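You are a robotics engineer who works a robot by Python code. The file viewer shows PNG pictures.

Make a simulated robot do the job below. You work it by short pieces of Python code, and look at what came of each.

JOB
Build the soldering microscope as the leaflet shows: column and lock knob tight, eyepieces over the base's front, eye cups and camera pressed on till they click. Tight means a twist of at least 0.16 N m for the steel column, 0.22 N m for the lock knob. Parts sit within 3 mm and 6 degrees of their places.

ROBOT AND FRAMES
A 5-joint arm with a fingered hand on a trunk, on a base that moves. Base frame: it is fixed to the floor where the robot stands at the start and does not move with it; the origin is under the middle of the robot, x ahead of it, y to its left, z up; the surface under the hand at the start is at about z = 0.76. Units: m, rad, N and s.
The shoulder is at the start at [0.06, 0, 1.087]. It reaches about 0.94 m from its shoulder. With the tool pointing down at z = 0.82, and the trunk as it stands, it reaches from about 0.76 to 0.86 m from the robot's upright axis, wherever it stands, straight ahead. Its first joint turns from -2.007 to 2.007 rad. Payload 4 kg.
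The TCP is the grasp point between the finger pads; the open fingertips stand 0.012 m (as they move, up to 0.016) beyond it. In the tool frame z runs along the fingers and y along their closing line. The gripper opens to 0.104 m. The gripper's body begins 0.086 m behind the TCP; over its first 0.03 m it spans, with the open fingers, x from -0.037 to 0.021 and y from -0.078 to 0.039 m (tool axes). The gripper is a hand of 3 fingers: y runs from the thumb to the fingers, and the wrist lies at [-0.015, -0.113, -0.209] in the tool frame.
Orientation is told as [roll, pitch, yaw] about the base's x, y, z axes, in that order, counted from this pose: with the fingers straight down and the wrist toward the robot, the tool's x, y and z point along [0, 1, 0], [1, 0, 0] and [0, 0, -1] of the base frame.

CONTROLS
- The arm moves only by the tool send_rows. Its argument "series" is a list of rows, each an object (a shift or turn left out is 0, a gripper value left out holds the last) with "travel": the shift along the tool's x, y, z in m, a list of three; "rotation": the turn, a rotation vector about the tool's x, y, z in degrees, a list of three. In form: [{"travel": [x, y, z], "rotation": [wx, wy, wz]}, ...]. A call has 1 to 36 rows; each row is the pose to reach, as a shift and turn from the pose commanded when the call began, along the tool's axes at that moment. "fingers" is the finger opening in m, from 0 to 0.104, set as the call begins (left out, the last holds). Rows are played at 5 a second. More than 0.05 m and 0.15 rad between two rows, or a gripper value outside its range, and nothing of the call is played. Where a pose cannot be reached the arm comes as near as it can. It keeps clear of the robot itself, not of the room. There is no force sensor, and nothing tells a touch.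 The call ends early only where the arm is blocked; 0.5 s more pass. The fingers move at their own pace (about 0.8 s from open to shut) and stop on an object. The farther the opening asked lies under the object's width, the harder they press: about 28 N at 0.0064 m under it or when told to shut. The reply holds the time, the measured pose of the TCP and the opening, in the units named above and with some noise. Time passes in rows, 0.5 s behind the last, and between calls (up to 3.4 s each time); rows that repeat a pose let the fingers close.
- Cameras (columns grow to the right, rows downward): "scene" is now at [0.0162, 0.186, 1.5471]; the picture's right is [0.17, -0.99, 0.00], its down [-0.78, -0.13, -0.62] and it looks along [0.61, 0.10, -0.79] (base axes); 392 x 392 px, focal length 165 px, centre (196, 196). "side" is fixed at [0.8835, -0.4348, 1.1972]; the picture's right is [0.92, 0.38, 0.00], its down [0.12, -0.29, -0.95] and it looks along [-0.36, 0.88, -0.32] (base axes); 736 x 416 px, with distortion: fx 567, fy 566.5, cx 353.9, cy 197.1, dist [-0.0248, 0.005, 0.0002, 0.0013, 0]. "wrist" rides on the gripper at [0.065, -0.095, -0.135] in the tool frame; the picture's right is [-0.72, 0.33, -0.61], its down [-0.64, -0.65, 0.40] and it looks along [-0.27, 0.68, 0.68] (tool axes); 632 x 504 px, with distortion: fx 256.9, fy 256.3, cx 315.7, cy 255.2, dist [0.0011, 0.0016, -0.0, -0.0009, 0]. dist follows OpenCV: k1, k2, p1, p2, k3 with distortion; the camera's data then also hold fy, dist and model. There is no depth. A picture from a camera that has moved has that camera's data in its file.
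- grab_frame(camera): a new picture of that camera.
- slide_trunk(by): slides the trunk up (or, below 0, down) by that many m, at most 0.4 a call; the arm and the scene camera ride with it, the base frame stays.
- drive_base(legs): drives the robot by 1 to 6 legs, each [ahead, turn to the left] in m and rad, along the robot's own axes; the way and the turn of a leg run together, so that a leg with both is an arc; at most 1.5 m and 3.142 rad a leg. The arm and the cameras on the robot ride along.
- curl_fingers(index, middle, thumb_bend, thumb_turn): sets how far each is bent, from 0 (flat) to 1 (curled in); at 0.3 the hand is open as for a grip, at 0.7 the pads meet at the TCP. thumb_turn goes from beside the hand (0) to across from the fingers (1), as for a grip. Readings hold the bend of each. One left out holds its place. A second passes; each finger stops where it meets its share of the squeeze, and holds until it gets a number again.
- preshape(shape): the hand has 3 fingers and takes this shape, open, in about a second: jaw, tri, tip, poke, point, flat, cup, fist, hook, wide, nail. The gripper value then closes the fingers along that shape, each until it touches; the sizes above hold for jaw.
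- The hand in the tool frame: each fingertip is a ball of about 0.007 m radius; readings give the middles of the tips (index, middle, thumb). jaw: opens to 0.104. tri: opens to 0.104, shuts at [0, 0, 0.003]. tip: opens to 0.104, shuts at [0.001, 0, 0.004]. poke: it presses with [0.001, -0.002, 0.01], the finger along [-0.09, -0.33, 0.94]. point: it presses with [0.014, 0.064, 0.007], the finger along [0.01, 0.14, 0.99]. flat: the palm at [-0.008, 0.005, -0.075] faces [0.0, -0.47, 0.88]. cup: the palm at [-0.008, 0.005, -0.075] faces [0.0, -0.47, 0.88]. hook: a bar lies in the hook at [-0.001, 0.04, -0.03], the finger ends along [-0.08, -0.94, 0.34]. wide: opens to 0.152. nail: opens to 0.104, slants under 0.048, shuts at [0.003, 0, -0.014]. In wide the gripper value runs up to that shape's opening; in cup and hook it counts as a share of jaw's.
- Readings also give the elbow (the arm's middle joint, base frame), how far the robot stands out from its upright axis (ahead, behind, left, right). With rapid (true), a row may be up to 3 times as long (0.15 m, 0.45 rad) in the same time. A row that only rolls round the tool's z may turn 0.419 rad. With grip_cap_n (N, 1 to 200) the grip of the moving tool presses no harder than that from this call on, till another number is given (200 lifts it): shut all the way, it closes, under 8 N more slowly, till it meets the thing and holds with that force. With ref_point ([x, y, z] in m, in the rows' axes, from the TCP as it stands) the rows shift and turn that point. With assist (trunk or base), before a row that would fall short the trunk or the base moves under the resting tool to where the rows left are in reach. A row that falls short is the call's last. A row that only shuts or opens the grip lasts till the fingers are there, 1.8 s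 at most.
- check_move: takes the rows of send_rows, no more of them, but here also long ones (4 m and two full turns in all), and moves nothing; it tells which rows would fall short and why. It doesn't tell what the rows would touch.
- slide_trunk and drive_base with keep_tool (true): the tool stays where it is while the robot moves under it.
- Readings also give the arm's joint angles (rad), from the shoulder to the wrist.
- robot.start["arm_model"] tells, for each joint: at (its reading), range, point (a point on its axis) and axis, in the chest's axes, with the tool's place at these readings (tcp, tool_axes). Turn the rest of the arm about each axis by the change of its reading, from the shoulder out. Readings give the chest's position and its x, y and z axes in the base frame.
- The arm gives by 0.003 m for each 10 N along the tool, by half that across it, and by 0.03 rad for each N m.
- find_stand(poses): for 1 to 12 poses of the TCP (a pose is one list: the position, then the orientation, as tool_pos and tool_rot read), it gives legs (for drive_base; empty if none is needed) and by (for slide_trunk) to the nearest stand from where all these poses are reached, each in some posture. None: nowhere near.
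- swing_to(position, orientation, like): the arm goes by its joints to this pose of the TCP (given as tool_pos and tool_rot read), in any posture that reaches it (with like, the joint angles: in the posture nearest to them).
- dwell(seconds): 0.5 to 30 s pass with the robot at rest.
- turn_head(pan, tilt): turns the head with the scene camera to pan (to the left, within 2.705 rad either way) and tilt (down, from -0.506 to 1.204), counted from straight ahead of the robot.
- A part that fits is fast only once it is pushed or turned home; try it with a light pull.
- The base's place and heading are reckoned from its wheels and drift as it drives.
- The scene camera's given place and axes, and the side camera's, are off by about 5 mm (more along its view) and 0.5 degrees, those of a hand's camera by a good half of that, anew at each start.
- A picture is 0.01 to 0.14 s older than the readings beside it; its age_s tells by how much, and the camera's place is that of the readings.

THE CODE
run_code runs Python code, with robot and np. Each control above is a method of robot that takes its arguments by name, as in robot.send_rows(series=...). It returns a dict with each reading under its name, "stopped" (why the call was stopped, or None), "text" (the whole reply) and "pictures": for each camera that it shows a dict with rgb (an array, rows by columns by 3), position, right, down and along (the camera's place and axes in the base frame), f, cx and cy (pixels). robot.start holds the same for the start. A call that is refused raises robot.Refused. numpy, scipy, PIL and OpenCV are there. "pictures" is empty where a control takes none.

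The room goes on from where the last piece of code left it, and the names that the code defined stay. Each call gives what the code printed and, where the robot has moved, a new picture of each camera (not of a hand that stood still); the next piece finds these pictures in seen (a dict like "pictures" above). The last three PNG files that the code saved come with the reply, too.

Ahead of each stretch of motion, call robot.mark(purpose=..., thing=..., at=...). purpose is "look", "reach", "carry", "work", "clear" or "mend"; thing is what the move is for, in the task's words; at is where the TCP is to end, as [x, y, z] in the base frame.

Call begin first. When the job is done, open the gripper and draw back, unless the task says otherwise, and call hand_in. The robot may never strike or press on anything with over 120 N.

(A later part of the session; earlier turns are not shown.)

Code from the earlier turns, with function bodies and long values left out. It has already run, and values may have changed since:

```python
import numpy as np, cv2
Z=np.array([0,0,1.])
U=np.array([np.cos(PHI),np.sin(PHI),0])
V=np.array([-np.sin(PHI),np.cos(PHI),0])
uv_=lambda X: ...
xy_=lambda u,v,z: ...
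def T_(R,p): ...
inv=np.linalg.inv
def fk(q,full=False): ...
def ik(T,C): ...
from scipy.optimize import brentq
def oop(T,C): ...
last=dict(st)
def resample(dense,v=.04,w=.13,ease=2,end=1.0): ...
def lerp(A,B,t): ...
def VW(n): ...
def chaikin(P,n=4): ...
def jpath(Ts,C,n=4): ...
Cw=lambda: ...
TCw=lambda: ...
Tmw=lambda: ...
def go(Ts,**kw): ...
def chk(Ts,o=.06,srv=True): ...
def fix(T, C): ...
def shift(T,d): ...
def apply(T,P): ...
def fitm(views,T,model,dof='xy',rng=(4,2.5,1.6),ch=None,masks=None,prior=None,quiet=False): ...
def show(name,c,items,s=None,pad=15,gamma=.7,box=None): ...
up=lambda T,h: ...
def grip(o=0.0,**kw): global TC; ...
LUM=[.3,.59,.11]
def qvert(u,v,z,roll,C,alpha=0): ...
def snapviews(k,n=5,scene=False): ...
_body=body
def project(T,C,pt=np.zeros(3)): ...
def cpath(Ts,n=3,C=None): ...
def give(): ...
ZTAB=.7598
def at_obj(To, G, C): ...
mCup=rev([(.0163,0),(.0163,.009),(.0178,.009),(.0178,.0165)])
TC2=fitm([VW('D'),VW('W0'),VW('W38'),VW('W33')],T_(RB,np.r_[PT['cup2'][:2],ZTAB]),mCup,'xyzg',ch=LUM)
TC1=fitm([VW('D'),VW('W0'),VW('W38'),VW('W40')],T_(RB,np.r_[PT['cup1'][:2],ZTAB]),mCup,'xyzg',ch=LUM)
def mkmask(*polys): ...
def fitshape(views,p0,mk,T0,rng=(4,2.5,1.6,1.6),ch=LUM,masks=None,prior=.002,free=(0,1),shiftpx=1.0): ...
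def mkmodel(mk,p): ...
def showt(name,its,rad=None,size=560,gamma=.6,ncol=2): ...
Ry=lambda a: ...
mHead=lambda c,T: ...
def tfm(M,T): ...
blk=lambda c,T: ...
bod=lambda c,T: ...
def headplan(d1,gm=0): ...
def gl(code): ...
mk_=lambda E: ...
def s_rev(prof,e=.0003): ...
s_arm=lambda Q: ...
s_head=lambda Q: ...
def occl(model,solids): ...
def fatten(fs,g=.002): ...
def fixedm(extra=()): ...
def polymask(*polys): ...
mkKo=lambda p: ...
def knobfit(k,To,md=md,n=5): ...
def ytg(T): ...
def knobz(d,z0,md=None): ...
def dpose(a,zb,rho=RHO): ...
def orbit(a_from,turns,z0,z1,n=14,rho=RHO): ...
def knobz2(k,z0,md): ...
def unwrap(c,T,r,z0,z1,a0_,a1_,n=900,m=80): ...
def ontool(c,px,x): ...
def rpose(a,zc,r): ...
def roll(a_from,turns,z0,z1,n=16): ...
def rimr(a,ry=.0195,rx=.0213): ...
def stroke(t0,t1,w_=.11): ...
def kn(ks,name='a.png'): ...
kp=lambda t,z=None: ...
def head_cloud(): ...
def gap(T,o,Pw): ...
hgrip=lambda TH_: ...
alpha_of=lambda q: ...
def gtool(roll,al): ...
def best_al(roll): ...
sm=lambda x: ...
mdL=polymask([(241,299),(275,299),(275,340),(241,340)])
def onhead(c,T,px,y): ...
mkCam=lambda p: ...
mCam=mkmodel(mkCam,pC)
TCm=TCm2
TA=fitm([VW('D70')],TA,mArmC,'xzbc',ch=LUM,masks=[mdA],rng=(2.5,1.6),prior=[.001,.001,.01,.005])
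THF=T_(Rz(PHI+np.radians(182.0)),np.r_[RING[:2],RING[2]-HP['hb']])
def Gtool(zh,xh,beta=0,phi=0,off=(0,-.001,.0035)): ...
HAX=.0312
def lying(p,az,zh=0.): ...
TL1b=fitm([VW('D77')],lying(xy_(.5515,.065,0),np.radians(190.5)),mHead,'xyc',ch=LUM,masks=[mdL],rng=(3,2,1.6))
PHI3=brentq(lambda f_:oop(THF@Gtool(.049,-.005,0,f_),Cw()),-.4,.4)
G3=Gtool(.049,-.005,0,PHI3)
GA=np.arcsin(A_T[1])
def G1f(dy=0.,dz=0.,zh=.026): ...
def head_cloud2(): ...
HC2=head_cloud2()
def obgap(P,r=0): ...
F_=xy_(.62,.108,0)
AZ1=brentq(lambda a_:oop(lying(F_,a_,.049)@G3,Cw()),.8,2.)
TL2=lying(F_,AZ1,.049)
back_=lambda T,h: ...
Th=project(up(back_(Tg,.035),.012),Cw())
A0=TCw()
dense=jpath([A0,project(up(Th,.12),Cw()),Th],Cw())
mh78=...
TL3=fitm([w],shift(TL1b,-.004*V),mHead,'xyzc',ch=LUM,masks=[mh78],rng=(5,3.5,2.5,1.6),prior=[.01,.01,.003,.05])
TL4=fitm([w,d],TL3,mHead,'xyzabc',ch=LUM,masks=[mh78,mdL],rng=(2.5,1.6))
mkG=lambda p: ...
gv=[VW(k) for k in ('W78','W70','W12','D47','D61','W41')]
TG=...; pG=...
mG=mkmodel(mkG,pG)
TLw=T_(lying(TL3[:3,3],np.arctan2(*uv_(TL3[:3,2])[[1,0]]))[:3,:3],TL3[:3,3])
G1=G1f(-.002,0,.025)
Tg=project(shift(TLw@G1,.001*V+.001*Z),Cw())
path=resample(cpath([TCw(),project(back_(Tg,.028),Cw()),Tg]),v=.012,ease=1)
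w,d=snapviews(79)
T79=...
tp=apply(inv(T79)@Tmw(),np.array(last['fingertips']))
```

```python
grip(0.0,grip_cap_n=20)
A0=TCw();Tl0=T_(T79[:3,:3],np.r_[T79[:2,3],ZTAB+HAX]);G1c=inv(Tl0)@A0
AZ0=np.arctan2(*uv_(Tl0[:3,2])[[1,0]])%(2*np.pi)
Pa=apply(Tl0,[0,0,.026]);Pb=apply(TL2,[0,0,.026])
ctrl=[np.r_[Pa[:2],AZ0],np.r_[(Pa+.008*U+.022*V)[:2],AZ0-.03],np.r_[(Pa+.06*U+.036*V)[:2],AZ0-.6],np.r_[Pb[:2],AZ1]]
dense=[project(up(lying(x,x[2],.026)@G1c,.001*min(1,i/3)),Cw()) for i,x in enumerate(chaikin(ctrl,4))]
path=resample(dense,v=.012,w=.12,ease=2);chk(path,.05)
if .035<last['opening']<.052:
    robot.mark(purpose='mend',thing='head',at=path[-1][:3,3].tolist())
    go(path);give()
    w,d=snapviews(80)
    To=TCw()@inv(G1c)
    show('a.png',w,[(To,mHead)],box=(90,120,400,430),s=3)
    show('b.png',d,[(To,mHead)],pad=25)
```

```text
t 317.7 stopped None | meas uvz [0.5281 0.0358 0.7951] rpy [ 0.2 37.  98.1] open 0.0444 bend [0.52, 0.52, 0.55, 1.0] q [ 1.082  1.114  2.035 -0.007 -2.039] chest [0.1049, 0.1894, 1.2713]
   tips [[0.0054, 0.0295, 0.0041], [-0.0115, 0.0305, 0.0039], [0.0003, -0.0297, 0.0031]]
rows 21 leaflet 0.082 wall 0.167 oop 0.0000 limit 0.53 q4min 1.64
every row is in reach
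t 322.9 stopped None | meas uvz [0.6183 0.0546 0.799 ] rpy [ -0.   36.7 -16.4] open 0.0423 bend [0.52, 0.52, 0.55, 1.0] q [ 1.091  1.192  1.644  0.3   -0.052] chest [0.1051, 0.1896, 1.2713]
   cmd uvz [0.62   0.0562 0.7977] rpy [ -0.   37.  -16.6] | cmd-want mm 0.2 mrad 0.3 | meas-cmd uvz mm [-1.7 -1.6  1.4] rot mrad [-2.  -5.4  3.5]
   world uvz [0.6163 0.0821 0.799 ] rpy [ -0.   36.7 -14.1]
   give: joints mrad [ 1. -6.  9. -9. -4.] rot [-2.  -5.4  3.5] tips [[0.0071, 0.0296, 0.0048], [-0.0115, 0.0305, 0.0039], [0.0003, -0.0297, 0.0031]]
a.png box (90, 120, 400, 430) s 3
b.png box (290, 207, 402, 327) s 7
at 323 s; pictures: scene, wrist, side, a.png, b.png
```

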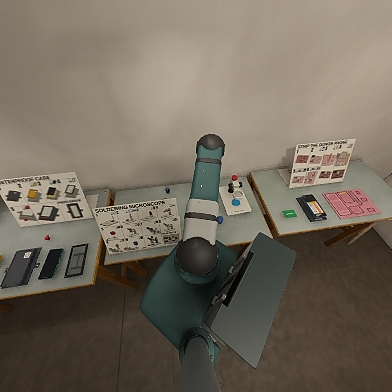

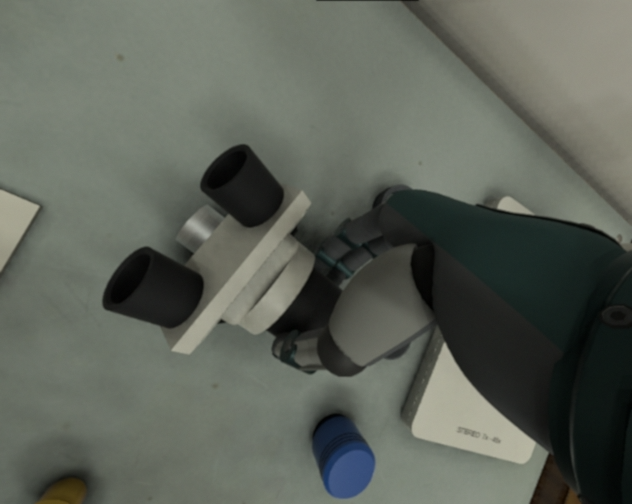

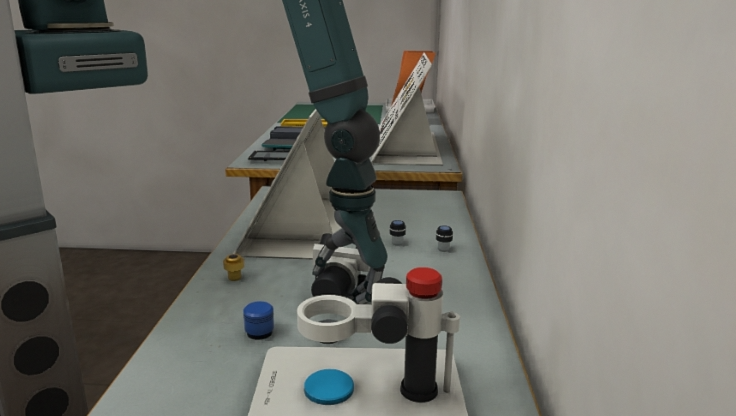

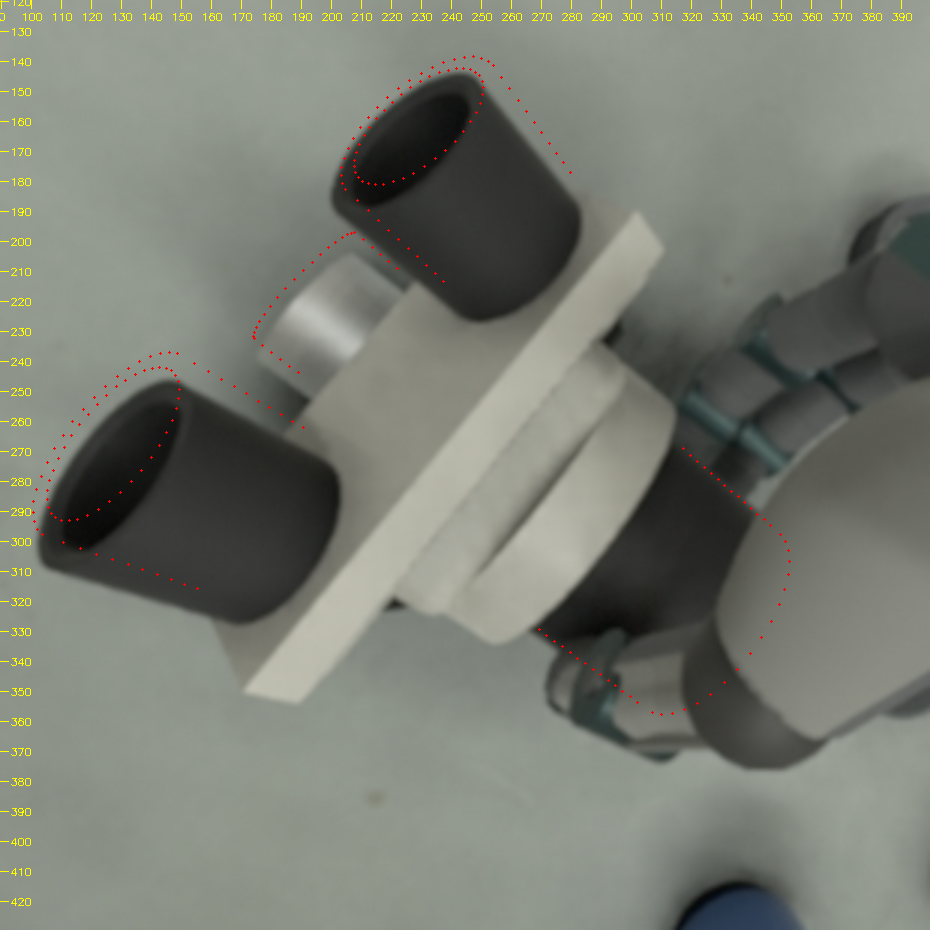

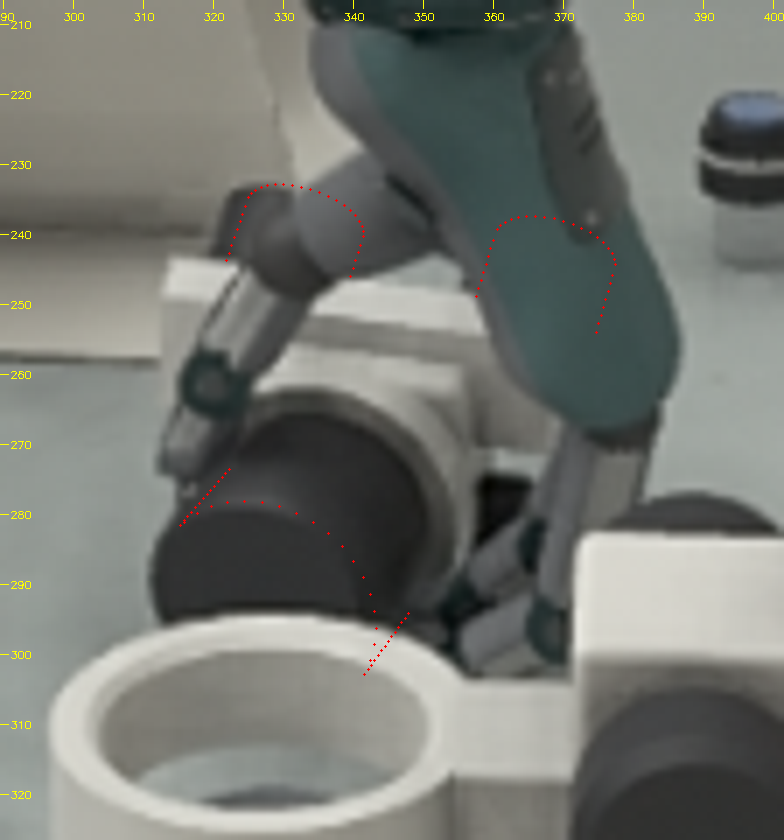

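```python
robot.mark(purpose='mend',thing='head',at=(TL2@G3)[:3,3].tolist())
grip(.06)
w,d=snapviews(81)
mh81=mkmask([(260,328),(330,300),(300,270),(400,180),(632,230),(632,504),(540,504),(400,360),(345,390),(305,392),(262,376)])
T81=fitm([w],lying(To[:3,3],np.arctan2(*uv_(To[:3,2])[[1,0]])),mHead,'xyzc',ch=LUM,masks=[mh81],rng=(8,6,4,2.5,1.6),prior=[.01,.01,.003,.1])
T81b=fitm([w],T81,mHead,'xyzabc',ch=LUM,masks=[mh81],rng=(2,1.6),prior=[.01,.01,.003,.05,.05,.05])
print(np.degrees(np.arctan2(*uv_(T81[:3,2])[[1,0]])),np.degrees(AZ1),oop(T81@G3,Cw()))
show('a.png',w,[(T81,mHead)],box=(90,120,400,430),s=3)
for zh,xh in ((.049,-.005),(.051,-.005),(.052,-.007)):
    Gx=Gtool(zh,xh,0,PHI3);blkP=HC2[(HC2[:,2]>.0586)]
    print(zh,xh,[round(1000*gap(Gx,o,blkP),1) for o in (.056,.076)],np.round(1000*apply(Gx,np.array([[.006,.036,.004],[-.011,.036,.004],[0,-.036,.003]])),1).tolist())
```

```text
t 324.3 stopped None | meas uvz [0.6193 0.056  0.7998] rpy [  0.   36.8 -16.5] open 0.0617 bend [0.46, 0.46, 0.46, 1.0] q [ 1.091  1.192  1.642  0.304 -0.051] chest [0.105, 0.1894, 1.2713]
   tips [[0.007, 0.0374, 0.0047], [-0.0105, 0.038, 0.0038], [0.0009, -0.038, 0.0031]]
fit xyzc moved [-0.2 -1.9  1.2 26.9] bias [-0.] med res 0.20 n [149] -> uvz [0.6077 0.0587 0.7922] axis [0.221 0.975 0.   ]
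fit xyzabc moved [ 0.   0.3 -0.9  8.2 -2.7 -0.3] bias [-0.] med res 0.17 n [148] -> uvz [0.6078 0.0589 0.7913] axis [0.222 0.975 0.009]
77.20423030072394 75.66560132211636 0.02633782029608877
a.png box (90, 120, 400, 430) s 3
0.049 -0.005 [np.float64(-0.2), np.float64(-0.0)] [[-1.2, 36.8, 55.0], [-1.2, 36.8, 38.0], [-8.5, -34.8, 49.0]]
0.051 -0.005 [np.float64(-2.0), np.float64(-1.9)] [[-1.2, 36.8, 57.0], [-1.2, 36.8, 40.0], [-8.5, -34.8, 51.0]]
0.052 -0.007 [np.float64(-3.3), np.float64(-2.9)] [[-3.2, 36.8, 58.0], [-3.2, 36.8, 41.0], [-10.5, -34.8, 52.0]]
at 324 s; pictures: scene, wrist, side, a.png
```

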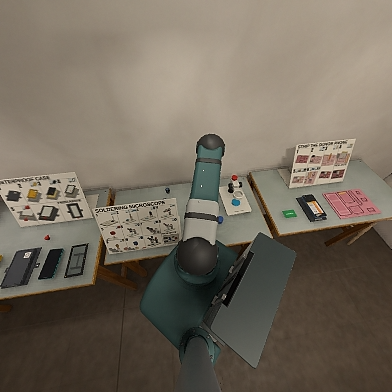

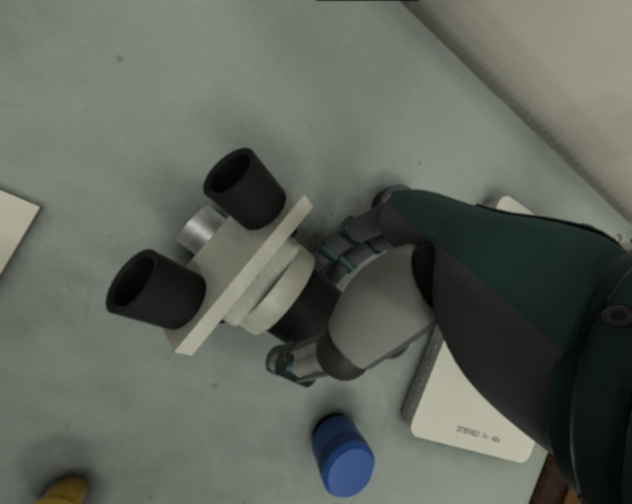

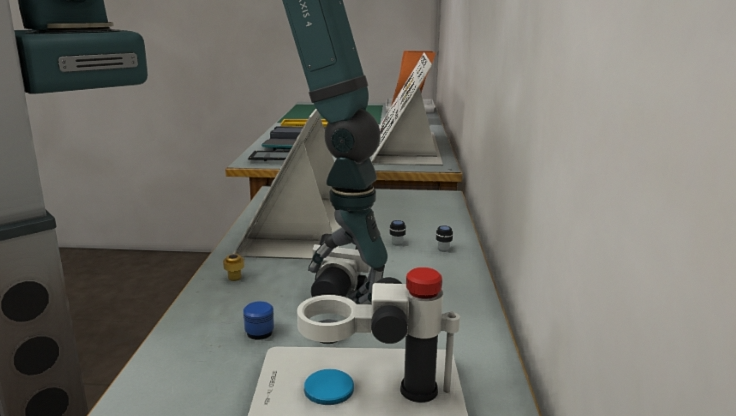

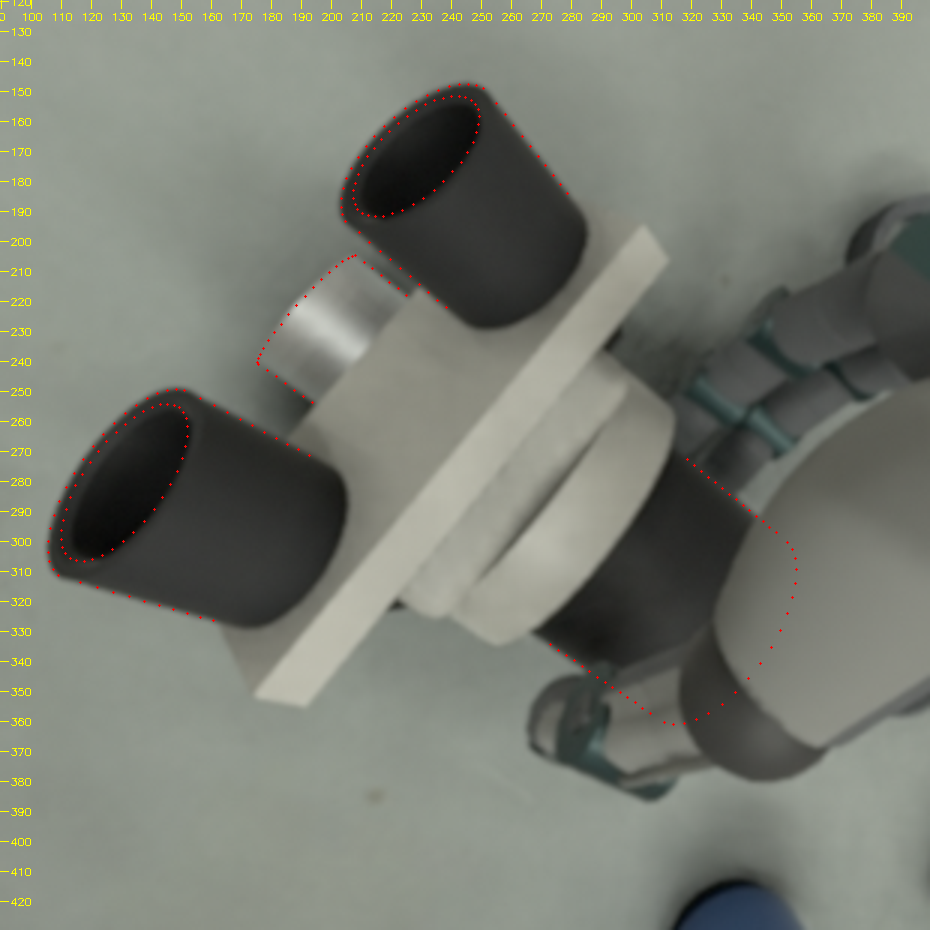

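```python
TLw=T_(T81[:3,:3],T81b[:3,3]);ZH3=.0472
B3=brentq(lambda b_:oop(TLw@Gtool(ZH3,-.005,b_,PHI3),Cw()),-.3,.3);G3=Gtool(ZH3,-.005,B3,PHI3);print('beta',B3)
A0=TCw();Gn=inv(TLw)@A0
dense=[A0]+[project(shift(TLw@Gtool(.025+.003*t,.002*(1-t)-.003*t,B3*t,GA+(PHI3-GA)*t),.001*V),Cw()) for t in np.linspace(.1,1,12)]
path=resample(dense,v=.012,w=.14,ease=1);chk(path,.06)
print([round(1000*gap(T,.061,apply(TLw,HC2)),1) for T in path])
Tg=project(shift(TLw@G3,.0015*V),Cw())
robot.mark(purpose='mend',thing='head',at=Tg[:3,3].tolist())
go(path)
A0=TCw();path=[project(lerp(A0,Tg,t),Cw()) for t in (.03,.15,.45,.8,1)]
go(path,fingers=.076)
w,d=snapviews(82)
mh82=mkmask([(250,335),(330,305),(300,270),(400,180),(632,230),(632,504),(540,504),(400,360),(345,390),(305,405),(252,390)])
T82=fitm([w],TLw,mHead,'xyzc',ch=LUM,masks=[mh82],rng=(4,2.5,1.6),prior=[.01,.01,.003,.05])
def tipsin(T):
    tp=apply(inv(T)@Tmw(),np.array(last['fingertips']));print('tips in head',np.round(1000*tp,1).tolist(),np.round(1000*np.hypot(tp[:,0],tp[:,1]),1))
tipsin(T82)
show('a.png',w,[(T82,mHead)],box=(130,170,430,470),s=3)
show('b.png',d,[(T82,mHead)],box=(295,200,400,310),s=8)
```

```text
beta 0.023137811077782514
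rows 7 leaflet 0.042 wall 0.171 oop 0.0001 limit 0.47 q4min 1.69
every row is in reach
[np.float64(5.6), np.float64(5.1), np.float64(4.9), np.float64(4.5), np.float64(4.1), np.float64(4.2), np.float64(4.0)]
t 326.7 stopped None | meas uvz [0.6165 0.0591 0.7916] rpy [ -2.5  -6.3 -16. ] open 0.0614 bend [0.46, 0.46, 0.46, 1.0] q [ 1.084  1.248  2.098 -0.962 -0.063] chest [0.1049, 0.1895, 1.2713]
   cmd uvz [0.6167 0.0599 0.7919] rpy [ -2.5  -6.5 -16.1] | cmd-want mm 0.1 mrad 0.2 | meas-cmd uvz mm [-0.3 -0.8 -0.3] rot mrad [1.1 4.9 0.3]
   world uvz [0.6143 0.0865 0.7916] rpy [ -2.5  -6.3 -13.7]
t 328.0 stopped None | meas uvz [0.6204 0.077  0.7889] rpy [ -1.3  -6.5 -15. ] open 0.0781 bend [0.4, 0.4, 0.4, 0.99] q [ 1.044  1.262  2.093 -0.974 -0.035] chest [0.105, 0.1895, 1.2713]
   cmd uvz [0.6217 0.0788 0.7899] rpy [ -1.2  -6.6 -15. ] | cmd-want mm 0.1 mrad 0.2 | meas-cmd uvz mm [-1.3 -1.7 -1. ] rot mrad [-1.   2.   0.4]
   world uvz [0.6175 0.1046 0.7889] rpy [ -1.3  -6.5 -12.7]
fit xyzc moved [-0.9 -1.   0.7  1.6] bias [-0.] med res 0.22 n [147] -> uvz [0.6068 0.0579 0.792 ] axis [0.22  0.976 0.   ]
tips in head [[-3.1, 45.6, 53.4], [-2.1, 45.8, 37.4], [-10.9, -45.3, 47.7]] [45.7 45.9 46.6]
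a.png box (130, 170, 430, 470) s 3
b.png box (295, 200, 400, 310) s 8
at 328 s; pictures: scene, wrist, side, a.png, b.png
```

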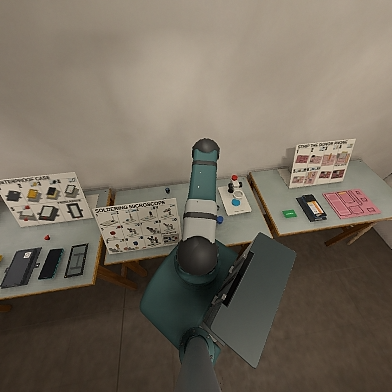

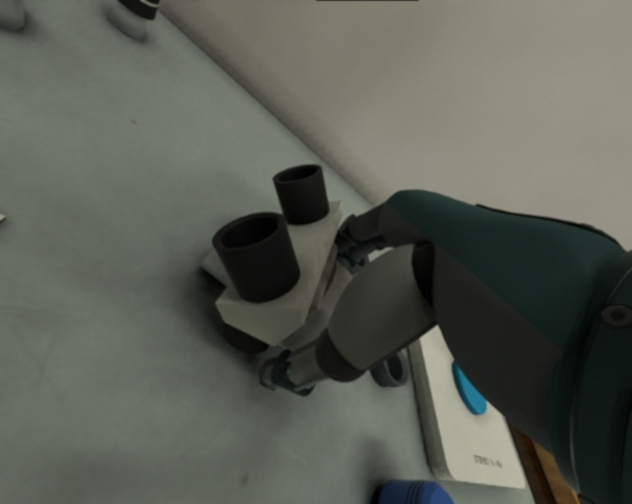

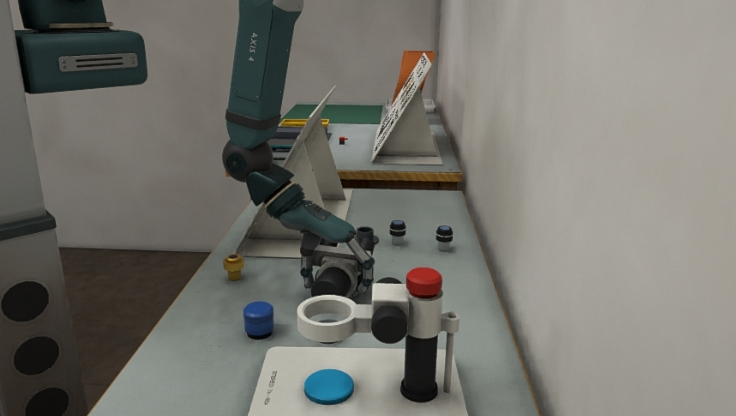

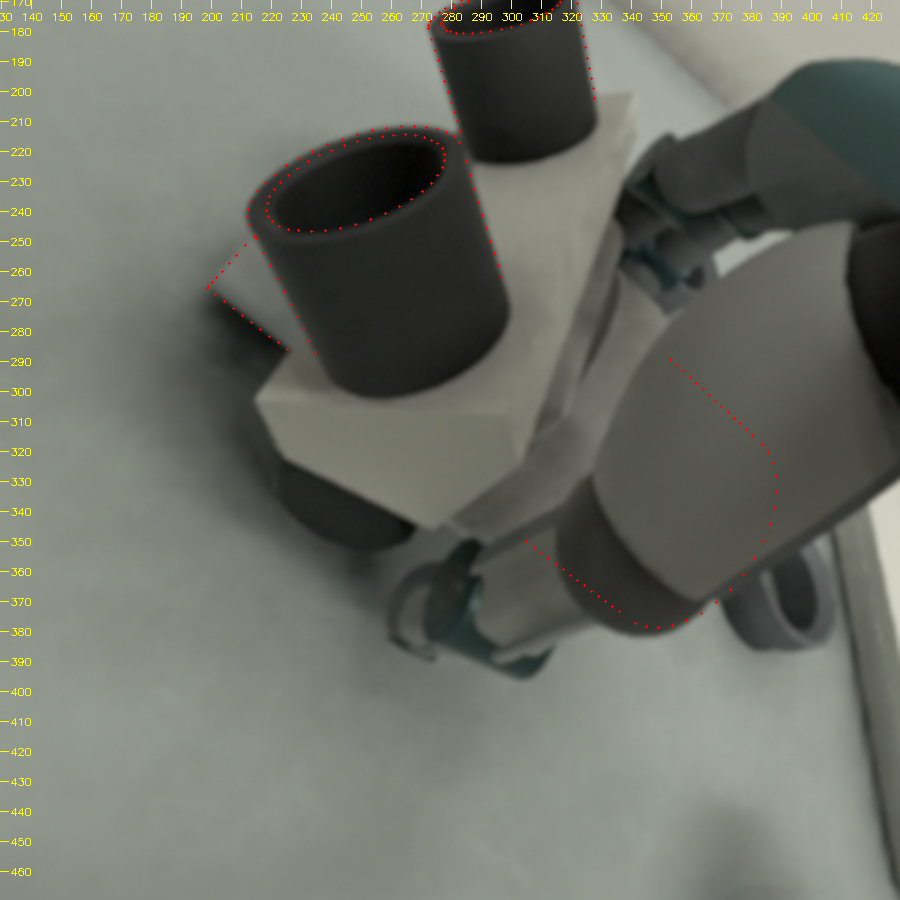

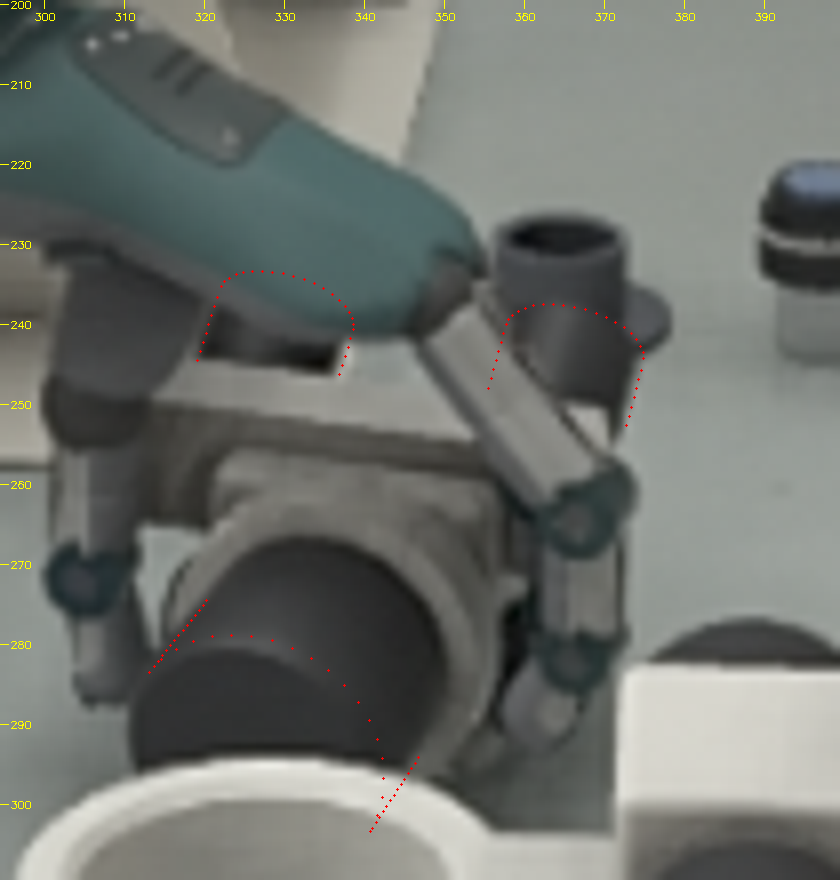

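```python
robot.mark(purpose='mend',thing='head',at=up(TCw(),.008)[:3,3].tolist())
grip(0.0,grip_cap_n=24)
mh83=mkmask([(262,330),(330,305),(335,235),(400,180),(632,230),(632,504),(540,504),(400,360),(345,390),(305,395),(262,380)])
def headin(k,To,rng=(5,3.5,2.5,1.6),mdd_=None,n=5):
    w,d=snapviews(k,n);vs=[w]+([d] if mdd_ is not None else [])
    T=fitm(vs,To,mHead,'xyzabc',ch=LUM,masks=[mh83,mdd_],rng=rng,prior=[.01,.01,.01,.1,.1,.1]);G_=inv(Tmw())@T
    print('in tool',np.round(1000*G_[:3,3],1),'z_h',np.round(G_[:3,2],3),'x_h',np.round(G_[:3,0],3));tipsin(T);return T,G_,w,d
T83,G83,w,d=headin(83,T82)
if .045<last['opening']<.062:
    A0=TCw();go([up(A0,h) for h in (.002,.005,.008,.009,.009,.009)]);give()
    T84,G84,w,d=headin(84,Tmw()@G83)
    show('a.png',w,[(T84,mHead)],box=(130,150,430,450),s=3)
    show('b.png',d,[(T84,mHead)],box=(295,200,400,310),s=8)
```

```text
t 329.5 stopped None | meas uvz [0.6208 0.0769 0.7889] rpy [ -1.3  -6.5 -15. ] open 0.0582 bend [0.47, 0.52, 0.46, 0.99] q [ 1.044  1.262  2.091 -0.972 -0.035] chest [0.1051, 0.1894, 1.2713]
   tips [[0.0062, 0.0372, 0.0039], [-0.0106, 0.031, 0.0045], [-0.0001, -0.0397, 0.0032]]
fit xyzabc moved [ 0.3  0.1 -0.9  6.4 -2.8  0.8] bias [0.] med res 0.25 n [151] -> uvz [0.6071 0.058  0.7911] axis [0.219 0.976 0.007]
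in tool [-47.8  -0.1  -1.1] z_h [ 1.     0.    -0.029] x_h [-0.029  0.113 -0.993]
tips in head [[-2.4, 37.8, 53.8], [-3.2, 31.6, 37.0], [-10.2, -38.7, 47.5]] [37.9 31.8 40. ]
t 330.9 stopped None | meas uvz [0.621  0.0769 0.7959] rpy [ -1.4  -6.6 -14.9] open 0.0486 bend [0.49, 0.54, 0.5, 1.0] q [ 1.045  1.237  2.114 -0.97  -0.037] chest [0.1053, 0.1896, 1.2713]
   cmd uvz [0.6216 0.0788 0.7989] rpy [ -1.2  -6.6 -15. ] | cmd-want mm 0.2 mrad 0.4 | meas-cmd uvz mm [-0.6 -1.9 -3.1] rot mrad [-3.3  0.7  1.6]
   world uvz [0.6181 0.1045 0.7959] rpy [ -1.4  -6.6 -12.6]
   give: joints mrad [ 4.  5. -5.  1. -6.] rot [-3.3  0.7  1.6] tips [[0.0043, 0.034, 0.0043], [-0.0103, 0.028, 0.0042], [0.0002, -0.0369, 0.0028]]
fit xyzabc moved [ -2.7   2.    2.6 -14.9  19.2 -23. ] bias [0.] med res 0.32 n [71] -> uvz [0.6046 0.0599 0.8007] axis [ 0.24   0.971 -0.014]
in tool [-46.5  -2.9  -4.1] z_h [ 1.     0.021 -0.008] x_h [-0.011  0.128 -0.992]
tips in head [[-4.1, 36.6, 51.5], [-4.6, 31.0, 36.8], [-11.7, -33.8, 46.0]] [36.9 31.3 35.7]
a.png box (130, 150, 430, 450) s 3
b.png box (295, 200, 400, 310) s 8
at 331 s; pictures: scene, wrist, side, a.png, b.png
```

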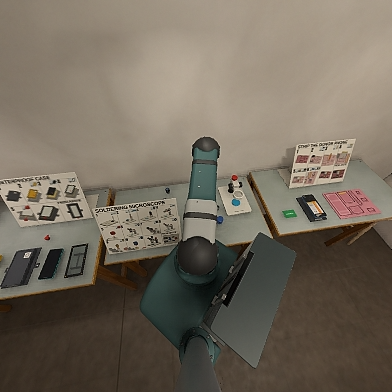

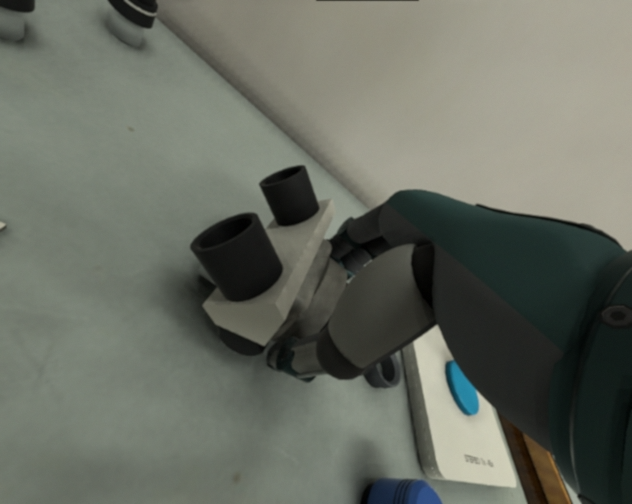

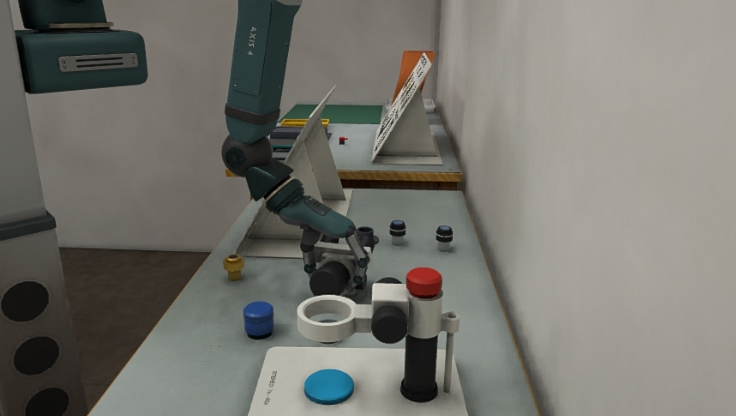

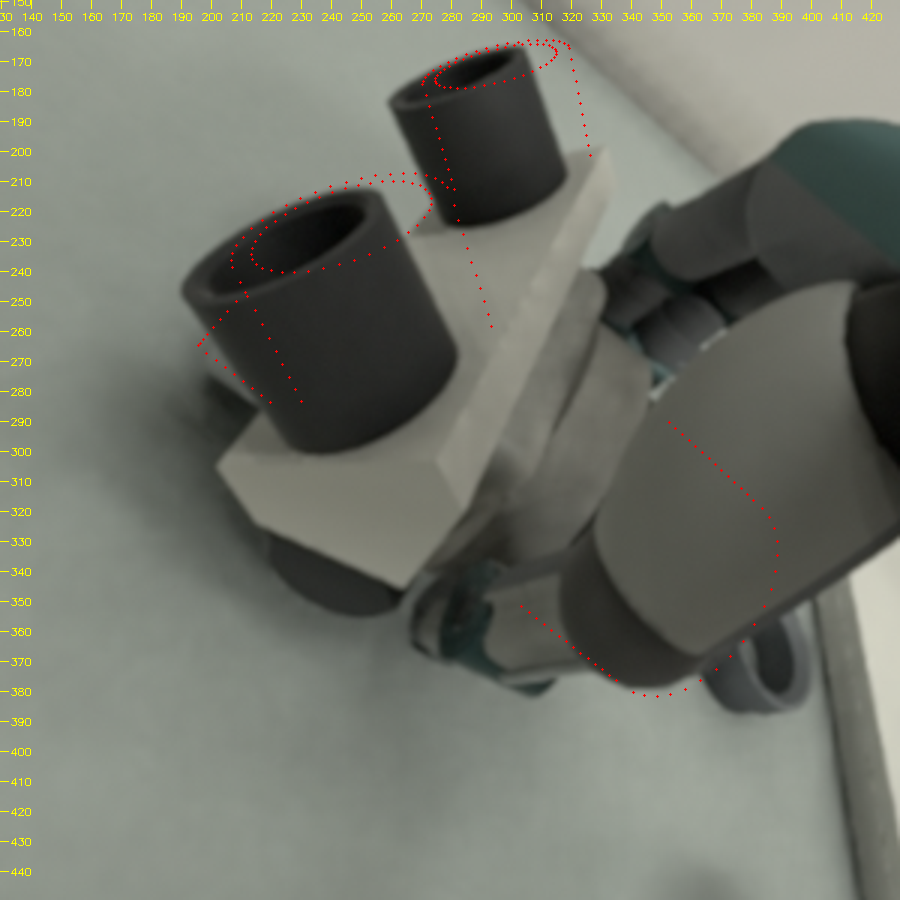

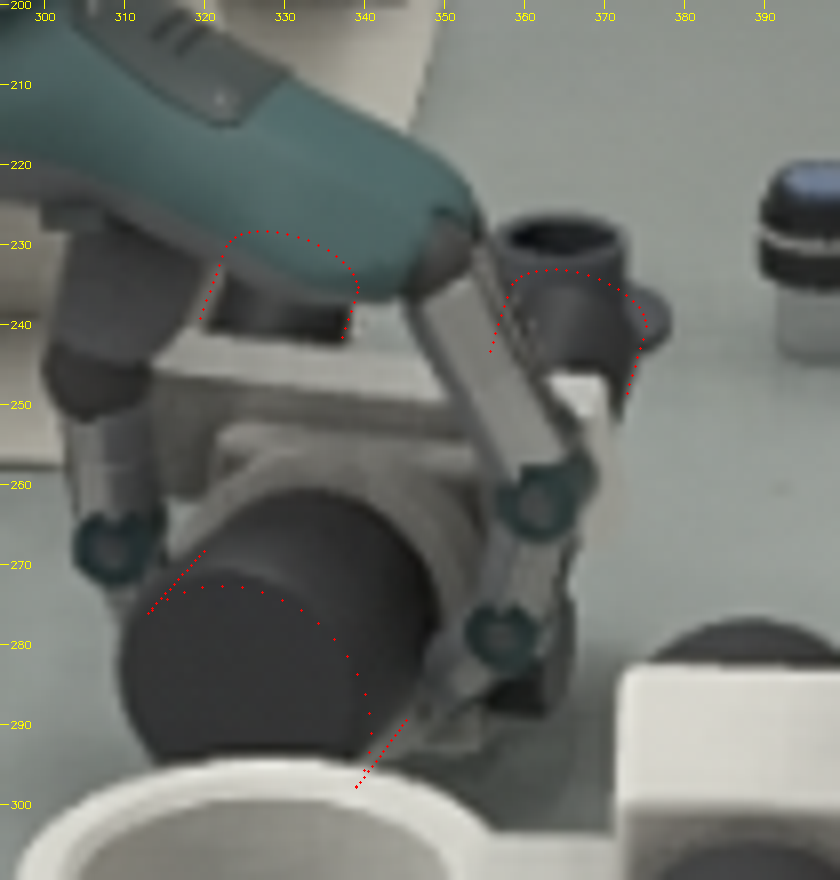

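```python
def pivot(T,a,pt=np.array([-.004,0,.047])): return T@T_(Ry(a),pt-Ry(a)@pt)
seed=pivot(Tmw()@G83,-.15)
mdd_=polymask([(290,190),(400,190),(400,310),(346,310),(346,262),(290,262)],[(295,293),(360,293),(360,310),(295,310)])
T84=fitm([w],seed,mHead,'xyzabc',ch=LUM,masks=[mh83],rng=(8,6,4,2.5,1.6),prior=[.01,.01,.01,.2,.2,.2]);G84=inv(Tmw())@T84
print('z_h',np.round(G84[:3,2],3),'x_h',np.round(G84[:3,0],3));tipsin(T84)
print('lowest',np.round(apply(T84,HC2)[:,2].min(),4),np.round(HC2[apply(T84,HC2)[:,2].argmin()],3))
show('a.png',w,[(T84,mHead)],box=(130,150,430,450),s=3)
show('b.png',d,[(T84,mHead)],box=(295,200,400,310),s=8)
```

```text
fit xyzabc moved [ -1.6   0.5  -0.   12.  -20.2 -19. ] bias [-0.] med res 0.13 n [144] -> uvz [0.6059 0.0596 0.8051] axis [ 0.237  0.963 -0.129]
z_h [0.994 0.006 0.106] x_h [ 0.105  0.097 -0.99 ]
tips in head [[-3.7, 35.2, 52.3], [-5.7, 29.5, 37.7], [-9.5, -35.4, 47.6]] [35.4 30.  36.7]
lowest 0.7604 [-0.03   0.     0.116]
a.png box (130, 150, 430, 450) s 3
b.png box (295, 200, 400, 310) s 8
at 331 s; pictures: a.png, b.png
```

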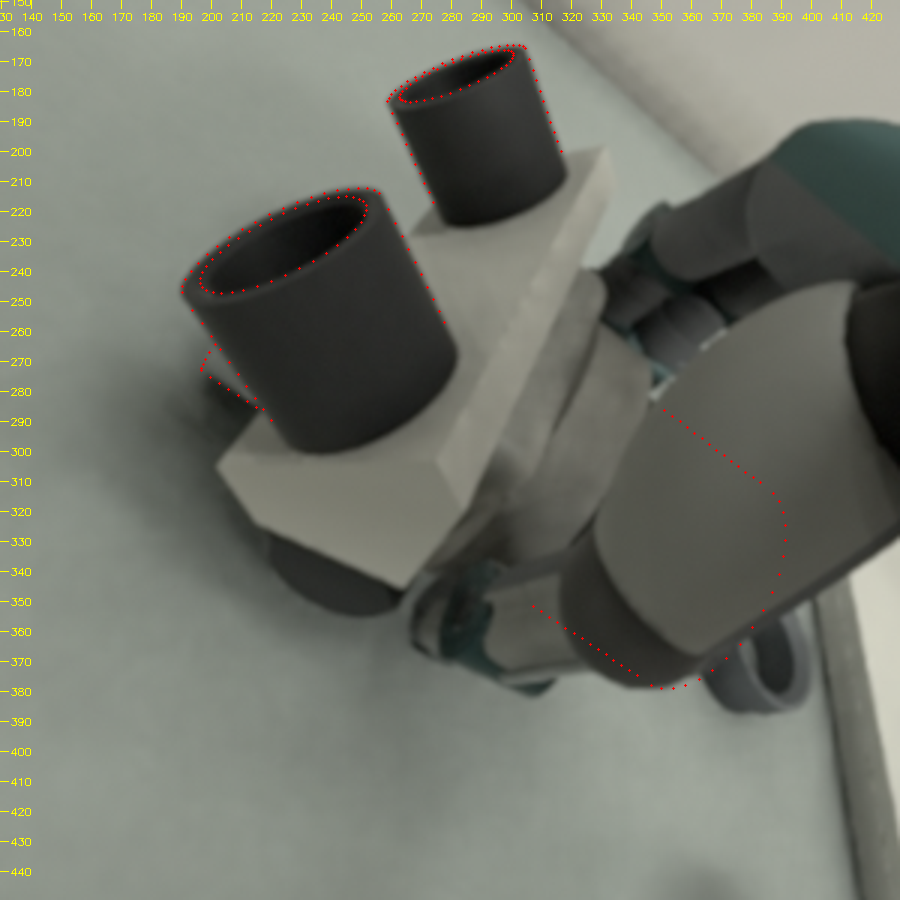

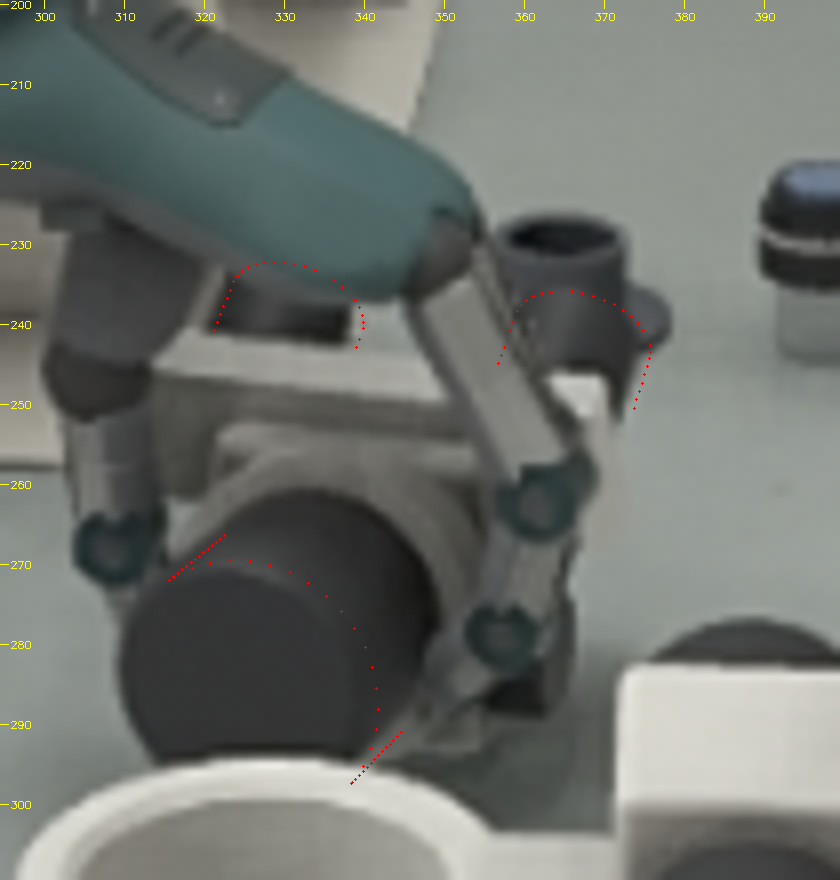

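```python
A0=TCw();robot.mark(purpose='mend',thing='head',at=up(A0,.012)[:3,3].tolist())
go([up(A0,h) for h in (.001,.004,.008,.011,.012)],grip_cap_n=28);give()
w,d=snapviews(85)
T85=fitm([w],pivot(Tmw()@G84,-.05),mHead,'xyzabc',ch=LUM,masks=[mh83],rng=(10,8,6,4,2.5,1.6),prior=[.01,.01,.01,.2,.2,.2]);G85=inv(Tmw())@T85
print('z_h',np.round(G85[:3,2],3),'x_h',np.round(G85[:3,0],3));tipsin(T85)
print('lowest',np.round(apply(T85,HC2)[:,2].min(),4),np.round(HC2[apply(T85,HC2)[:,2].argmin()],3))
show('a.png',w,[(T85,mHead)],box=(130,150,430,450),s=3)
```

```text
t 332.2 stopped None | meas uvz [0.6223 0.0765 0.8102] rpy [ -1.5  -6.6 -15. ] open 0.0458 bend [0.49, 0.54, 0.54, 1.0] q [ 1.045  1.194  2.143 -0.958 -0.037] chest [0.1052, 0.1896, 1.2713]
   cmd uvz [0.6216 0.0788 0.8109] rpy [ -1.2  -6.6 -15. ] | cmd-want mm 0.0 mrad 0.1 | meas-cmd uvz mm [ 0.7 -2.2 -0.8] rot mrad [-4.5  0.9  0.9]
   world uvz [0.6194 0.1042 0.8102] rpy [ -1.5  -6.6 -12.6]
   give: joints mrad [ 4. -1. -4.  4. -6.] rot [-4.5  0.9  0.9] tips [[0.0057, 0.0342, 0.0044], [-0.0103, 0.028, 0.0042], [-0.0016, -0.0359, 0.0028]]
fit xyzabc moved [ 0.8 -0.9 -1.6 42.  -9.6 26.9] bias [-0.] med res 0.13 n [144] -> uvz [0.6081 0.0589 0.8201] axis [ 0.212  0.968 -0.137]
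z_h [ 0.994 -0.02   0.109] x_h [ 0.111  0.094 -0.989]
tips in head [[-4.0, 35.8, 53.0], [-6.2, 29.4, 37.2], [-9.8, -34.2, 47.0]] [36.  30.1 35.6]
lowest 0.7745 [-0.03   0.     0.116]
a.png box (130, 150, 430, 450) s 3
at 332 s; pictures: scene, wrist, side, a.png
```

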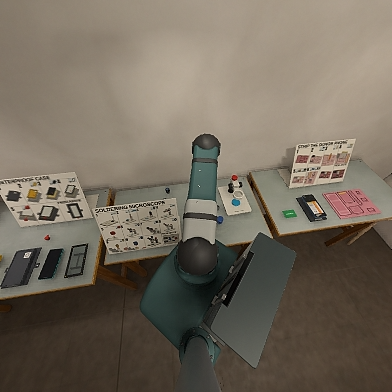

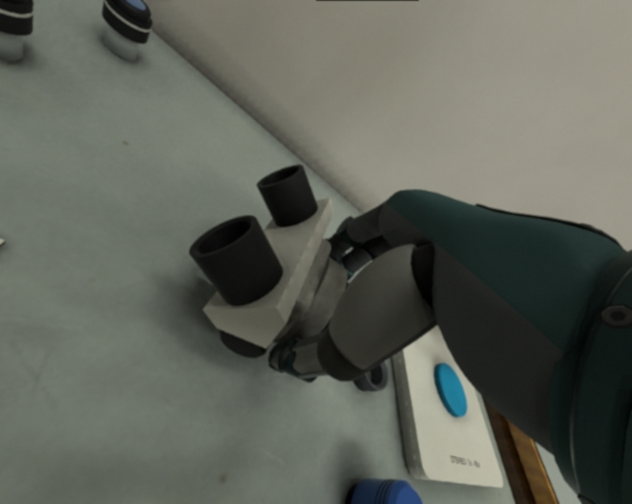

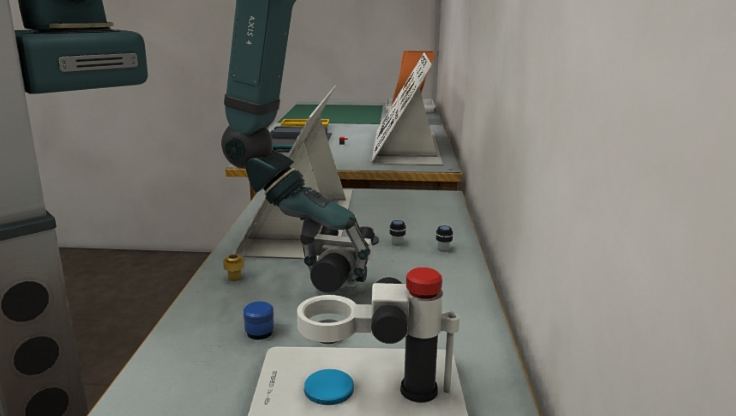

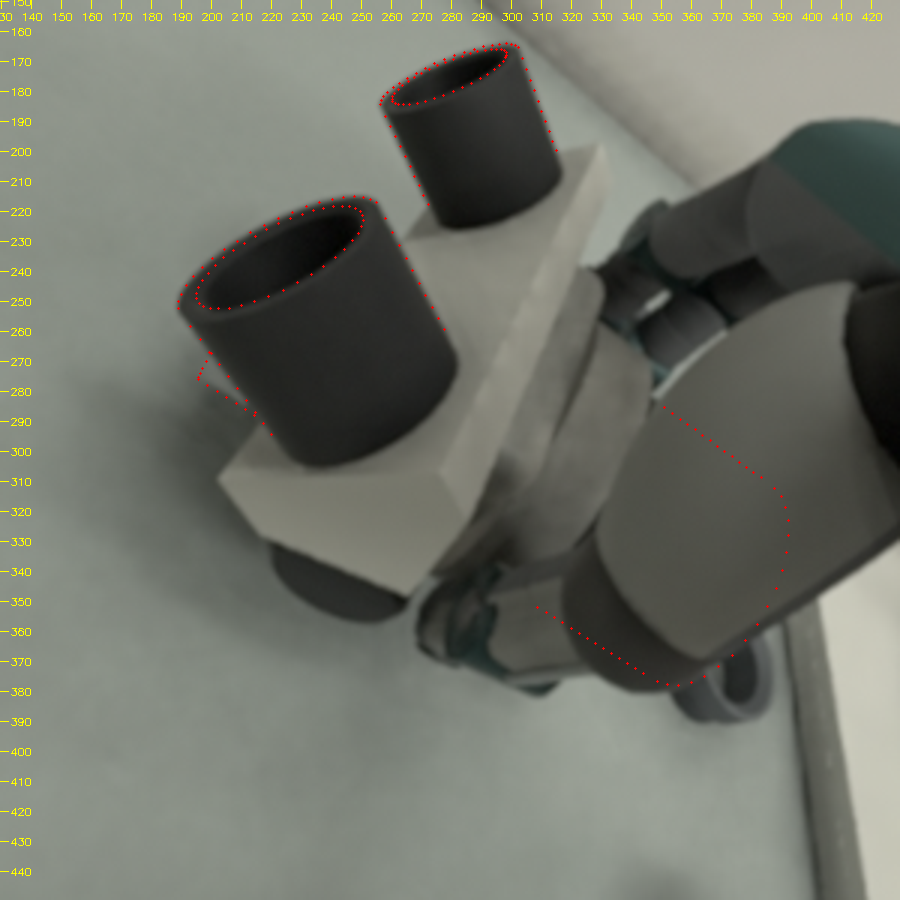

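```python
GH=G85
def objpose(Tw_,G_,pt): return project(Tw_@inv(G_),Cw(),pt=apply(G_,pt))
Thov=fix(up(THF,.060)@inv(GH),Cw());Thov=at_obj(up(THF,.060),GH,Cw());qe=ik(Thov,Cw())[0];print(np.round(qe,2))
Tfin=at_obj(up(THF,.012),GH,Cw());P,r=_body(ik(Tfin,Cw())[0],Cw(),.05);print(obgap(P,r),'low',(P[:,2]-r).min(),np.round(ik(Tfin,Cw())[0],2))
A0=TCw();q0=ik(A0,Cw())[0]
def qat(p,ro,al):
    return qvert(*p,ro,Cw(),al)
p0=uv_(A0[:3,3]);pe=uv_(Thov[:3,3]);print(p0,pe,alpha_of(q0),alpha_of(qe))
ctrl=np.array([p0,p0+[0,0,.035],[.63,.08,.90],[.635,-.02,.975],pe+[0,0,.025],pe])
Pp=np.array(chaikin(list(ctrl),4));sL=np.r_[0,np.linalg.norm(np.diff(Pp,axis=0),axis=1).cumsum()];sL/=sL[-1]
dense=[];info=[]
for s_ in np.linspace(0,1,80):
    f_=sm(s_/.85);f2=np.clip(f_,0,1)**1.3
    T=Cw()@fk(qat([np.interp(s_,sL,Pp[:,k]) for k in range(3)],q0[4]+(qe[4]-q0[4])*f_,alpha_of(q0)+(alpha_of(qe)-alpha_of(q0))*f2));dense.append(T)
HELD=(apply(GH,HC2[::9]),np.full(len(HC2[::9]),.003))
path=resample(dense,v=.022,w=.115,ease=2);chk(path,.05)
ARMC=apply(TA,np.array([[x,y,z] for x in (.02,.04,.056) for y in (-.04,-.02,0,.02,.04) for z in (.02,.045)]+[[.105+.03*np.cos(a),.03*np.sin(a),.02] for a in np.linspace(0,6.3,24)]+[[.019*np.cos(a),.019*np.sin(a),.066] for a in np.linspace(0,6.3,12)]))
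for T in path[::2]+[path[-1]]:
    Hc=apply(T@GH,HC2);P,r=_body(ik(T,Cw())[0],Cw(),.05)
    print('g',np.round(-T[2,:3],2),'low %.3f'%Hc[:,2].min(),'arm %.3f'%np.linalg.norm(Hc[::3,None]-ARMC[None],axis=2).min(),'hand-arm',round(1000*gap(T,.05,ARMC)),min(obgap(Hc).values()),min(obgap(P,r).values()))
```

```text
yaw gives -0.6 deg
[ 1.51  1.48  1.82 -1.81  1.65]
yaw gives -0.6 deg
{'cam': 36, 'gold': 129, 'c1': 104, 'c2': 184} low 0.8185558172230724 [ 1.51  1.62  1.67 -1.79  1.65]
[0.6186 0.1064 0.8109] [ 0.6365 -0.1424  0.9441] 0.7614110506265515 1.6462798132129142
rows 25 leaflet 0.026 wall 0.181 oop 0.0004 limit 0.13 q4min 1.82
every row is in reach
g [ 0.02 -0.12  0.99] low 0.783 arm 0.171 hand-arm 176 52 70
g [-0.04 -0.13  0.99] low 0.821 arm 0.159 hand-arm 165 72 90
g [-0.18 -0.18  0.97] low 0.855 arm 0.145 hand-arm 144 88 111
g [-0.33 -0.22  0.92] low 0.871 arm 0.131 hand-arm 128 97 125
g [-0.48 -0.24  0.84] low 0.880 arm 0.120 hand-arm 116 104 135
g [-0.63 -0.24  0.74] low 0.888 arm 0.109 hand-arm 106 111 146
g [-0.77 -0.21  0.6 ] low 0.896 arm 0.099 hand-arm 95 119 155
g [-0.88 -0.17  0.44] low 0.904 arm 0.087 hand-arm 83 127 156
g [-0.96 -0.11  0.25] low 0.913 arm 0.072 hand-arm 72 136 140
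g [-1.   -0.03  0.05] low 0.921 arm 0.050 hand-arm 64 145 121
g [-0.99  0.02 -0.1 ] low 0.923 arm 0.031 hand-arm 60 154 103
g [-0.99  0.02 -0.11] low 0.916 arm 0.027 hand-arm 54 164 97
g [-0.99  0.02 -0.11] low 0.897 arm 0.017 hand-arm 38 151 80
g [-0.99  0.02 -0.11] low 0.897 arm 0.017 hand-arm 38 151 80
at 332 s; pictures: scene, wrist, side
```

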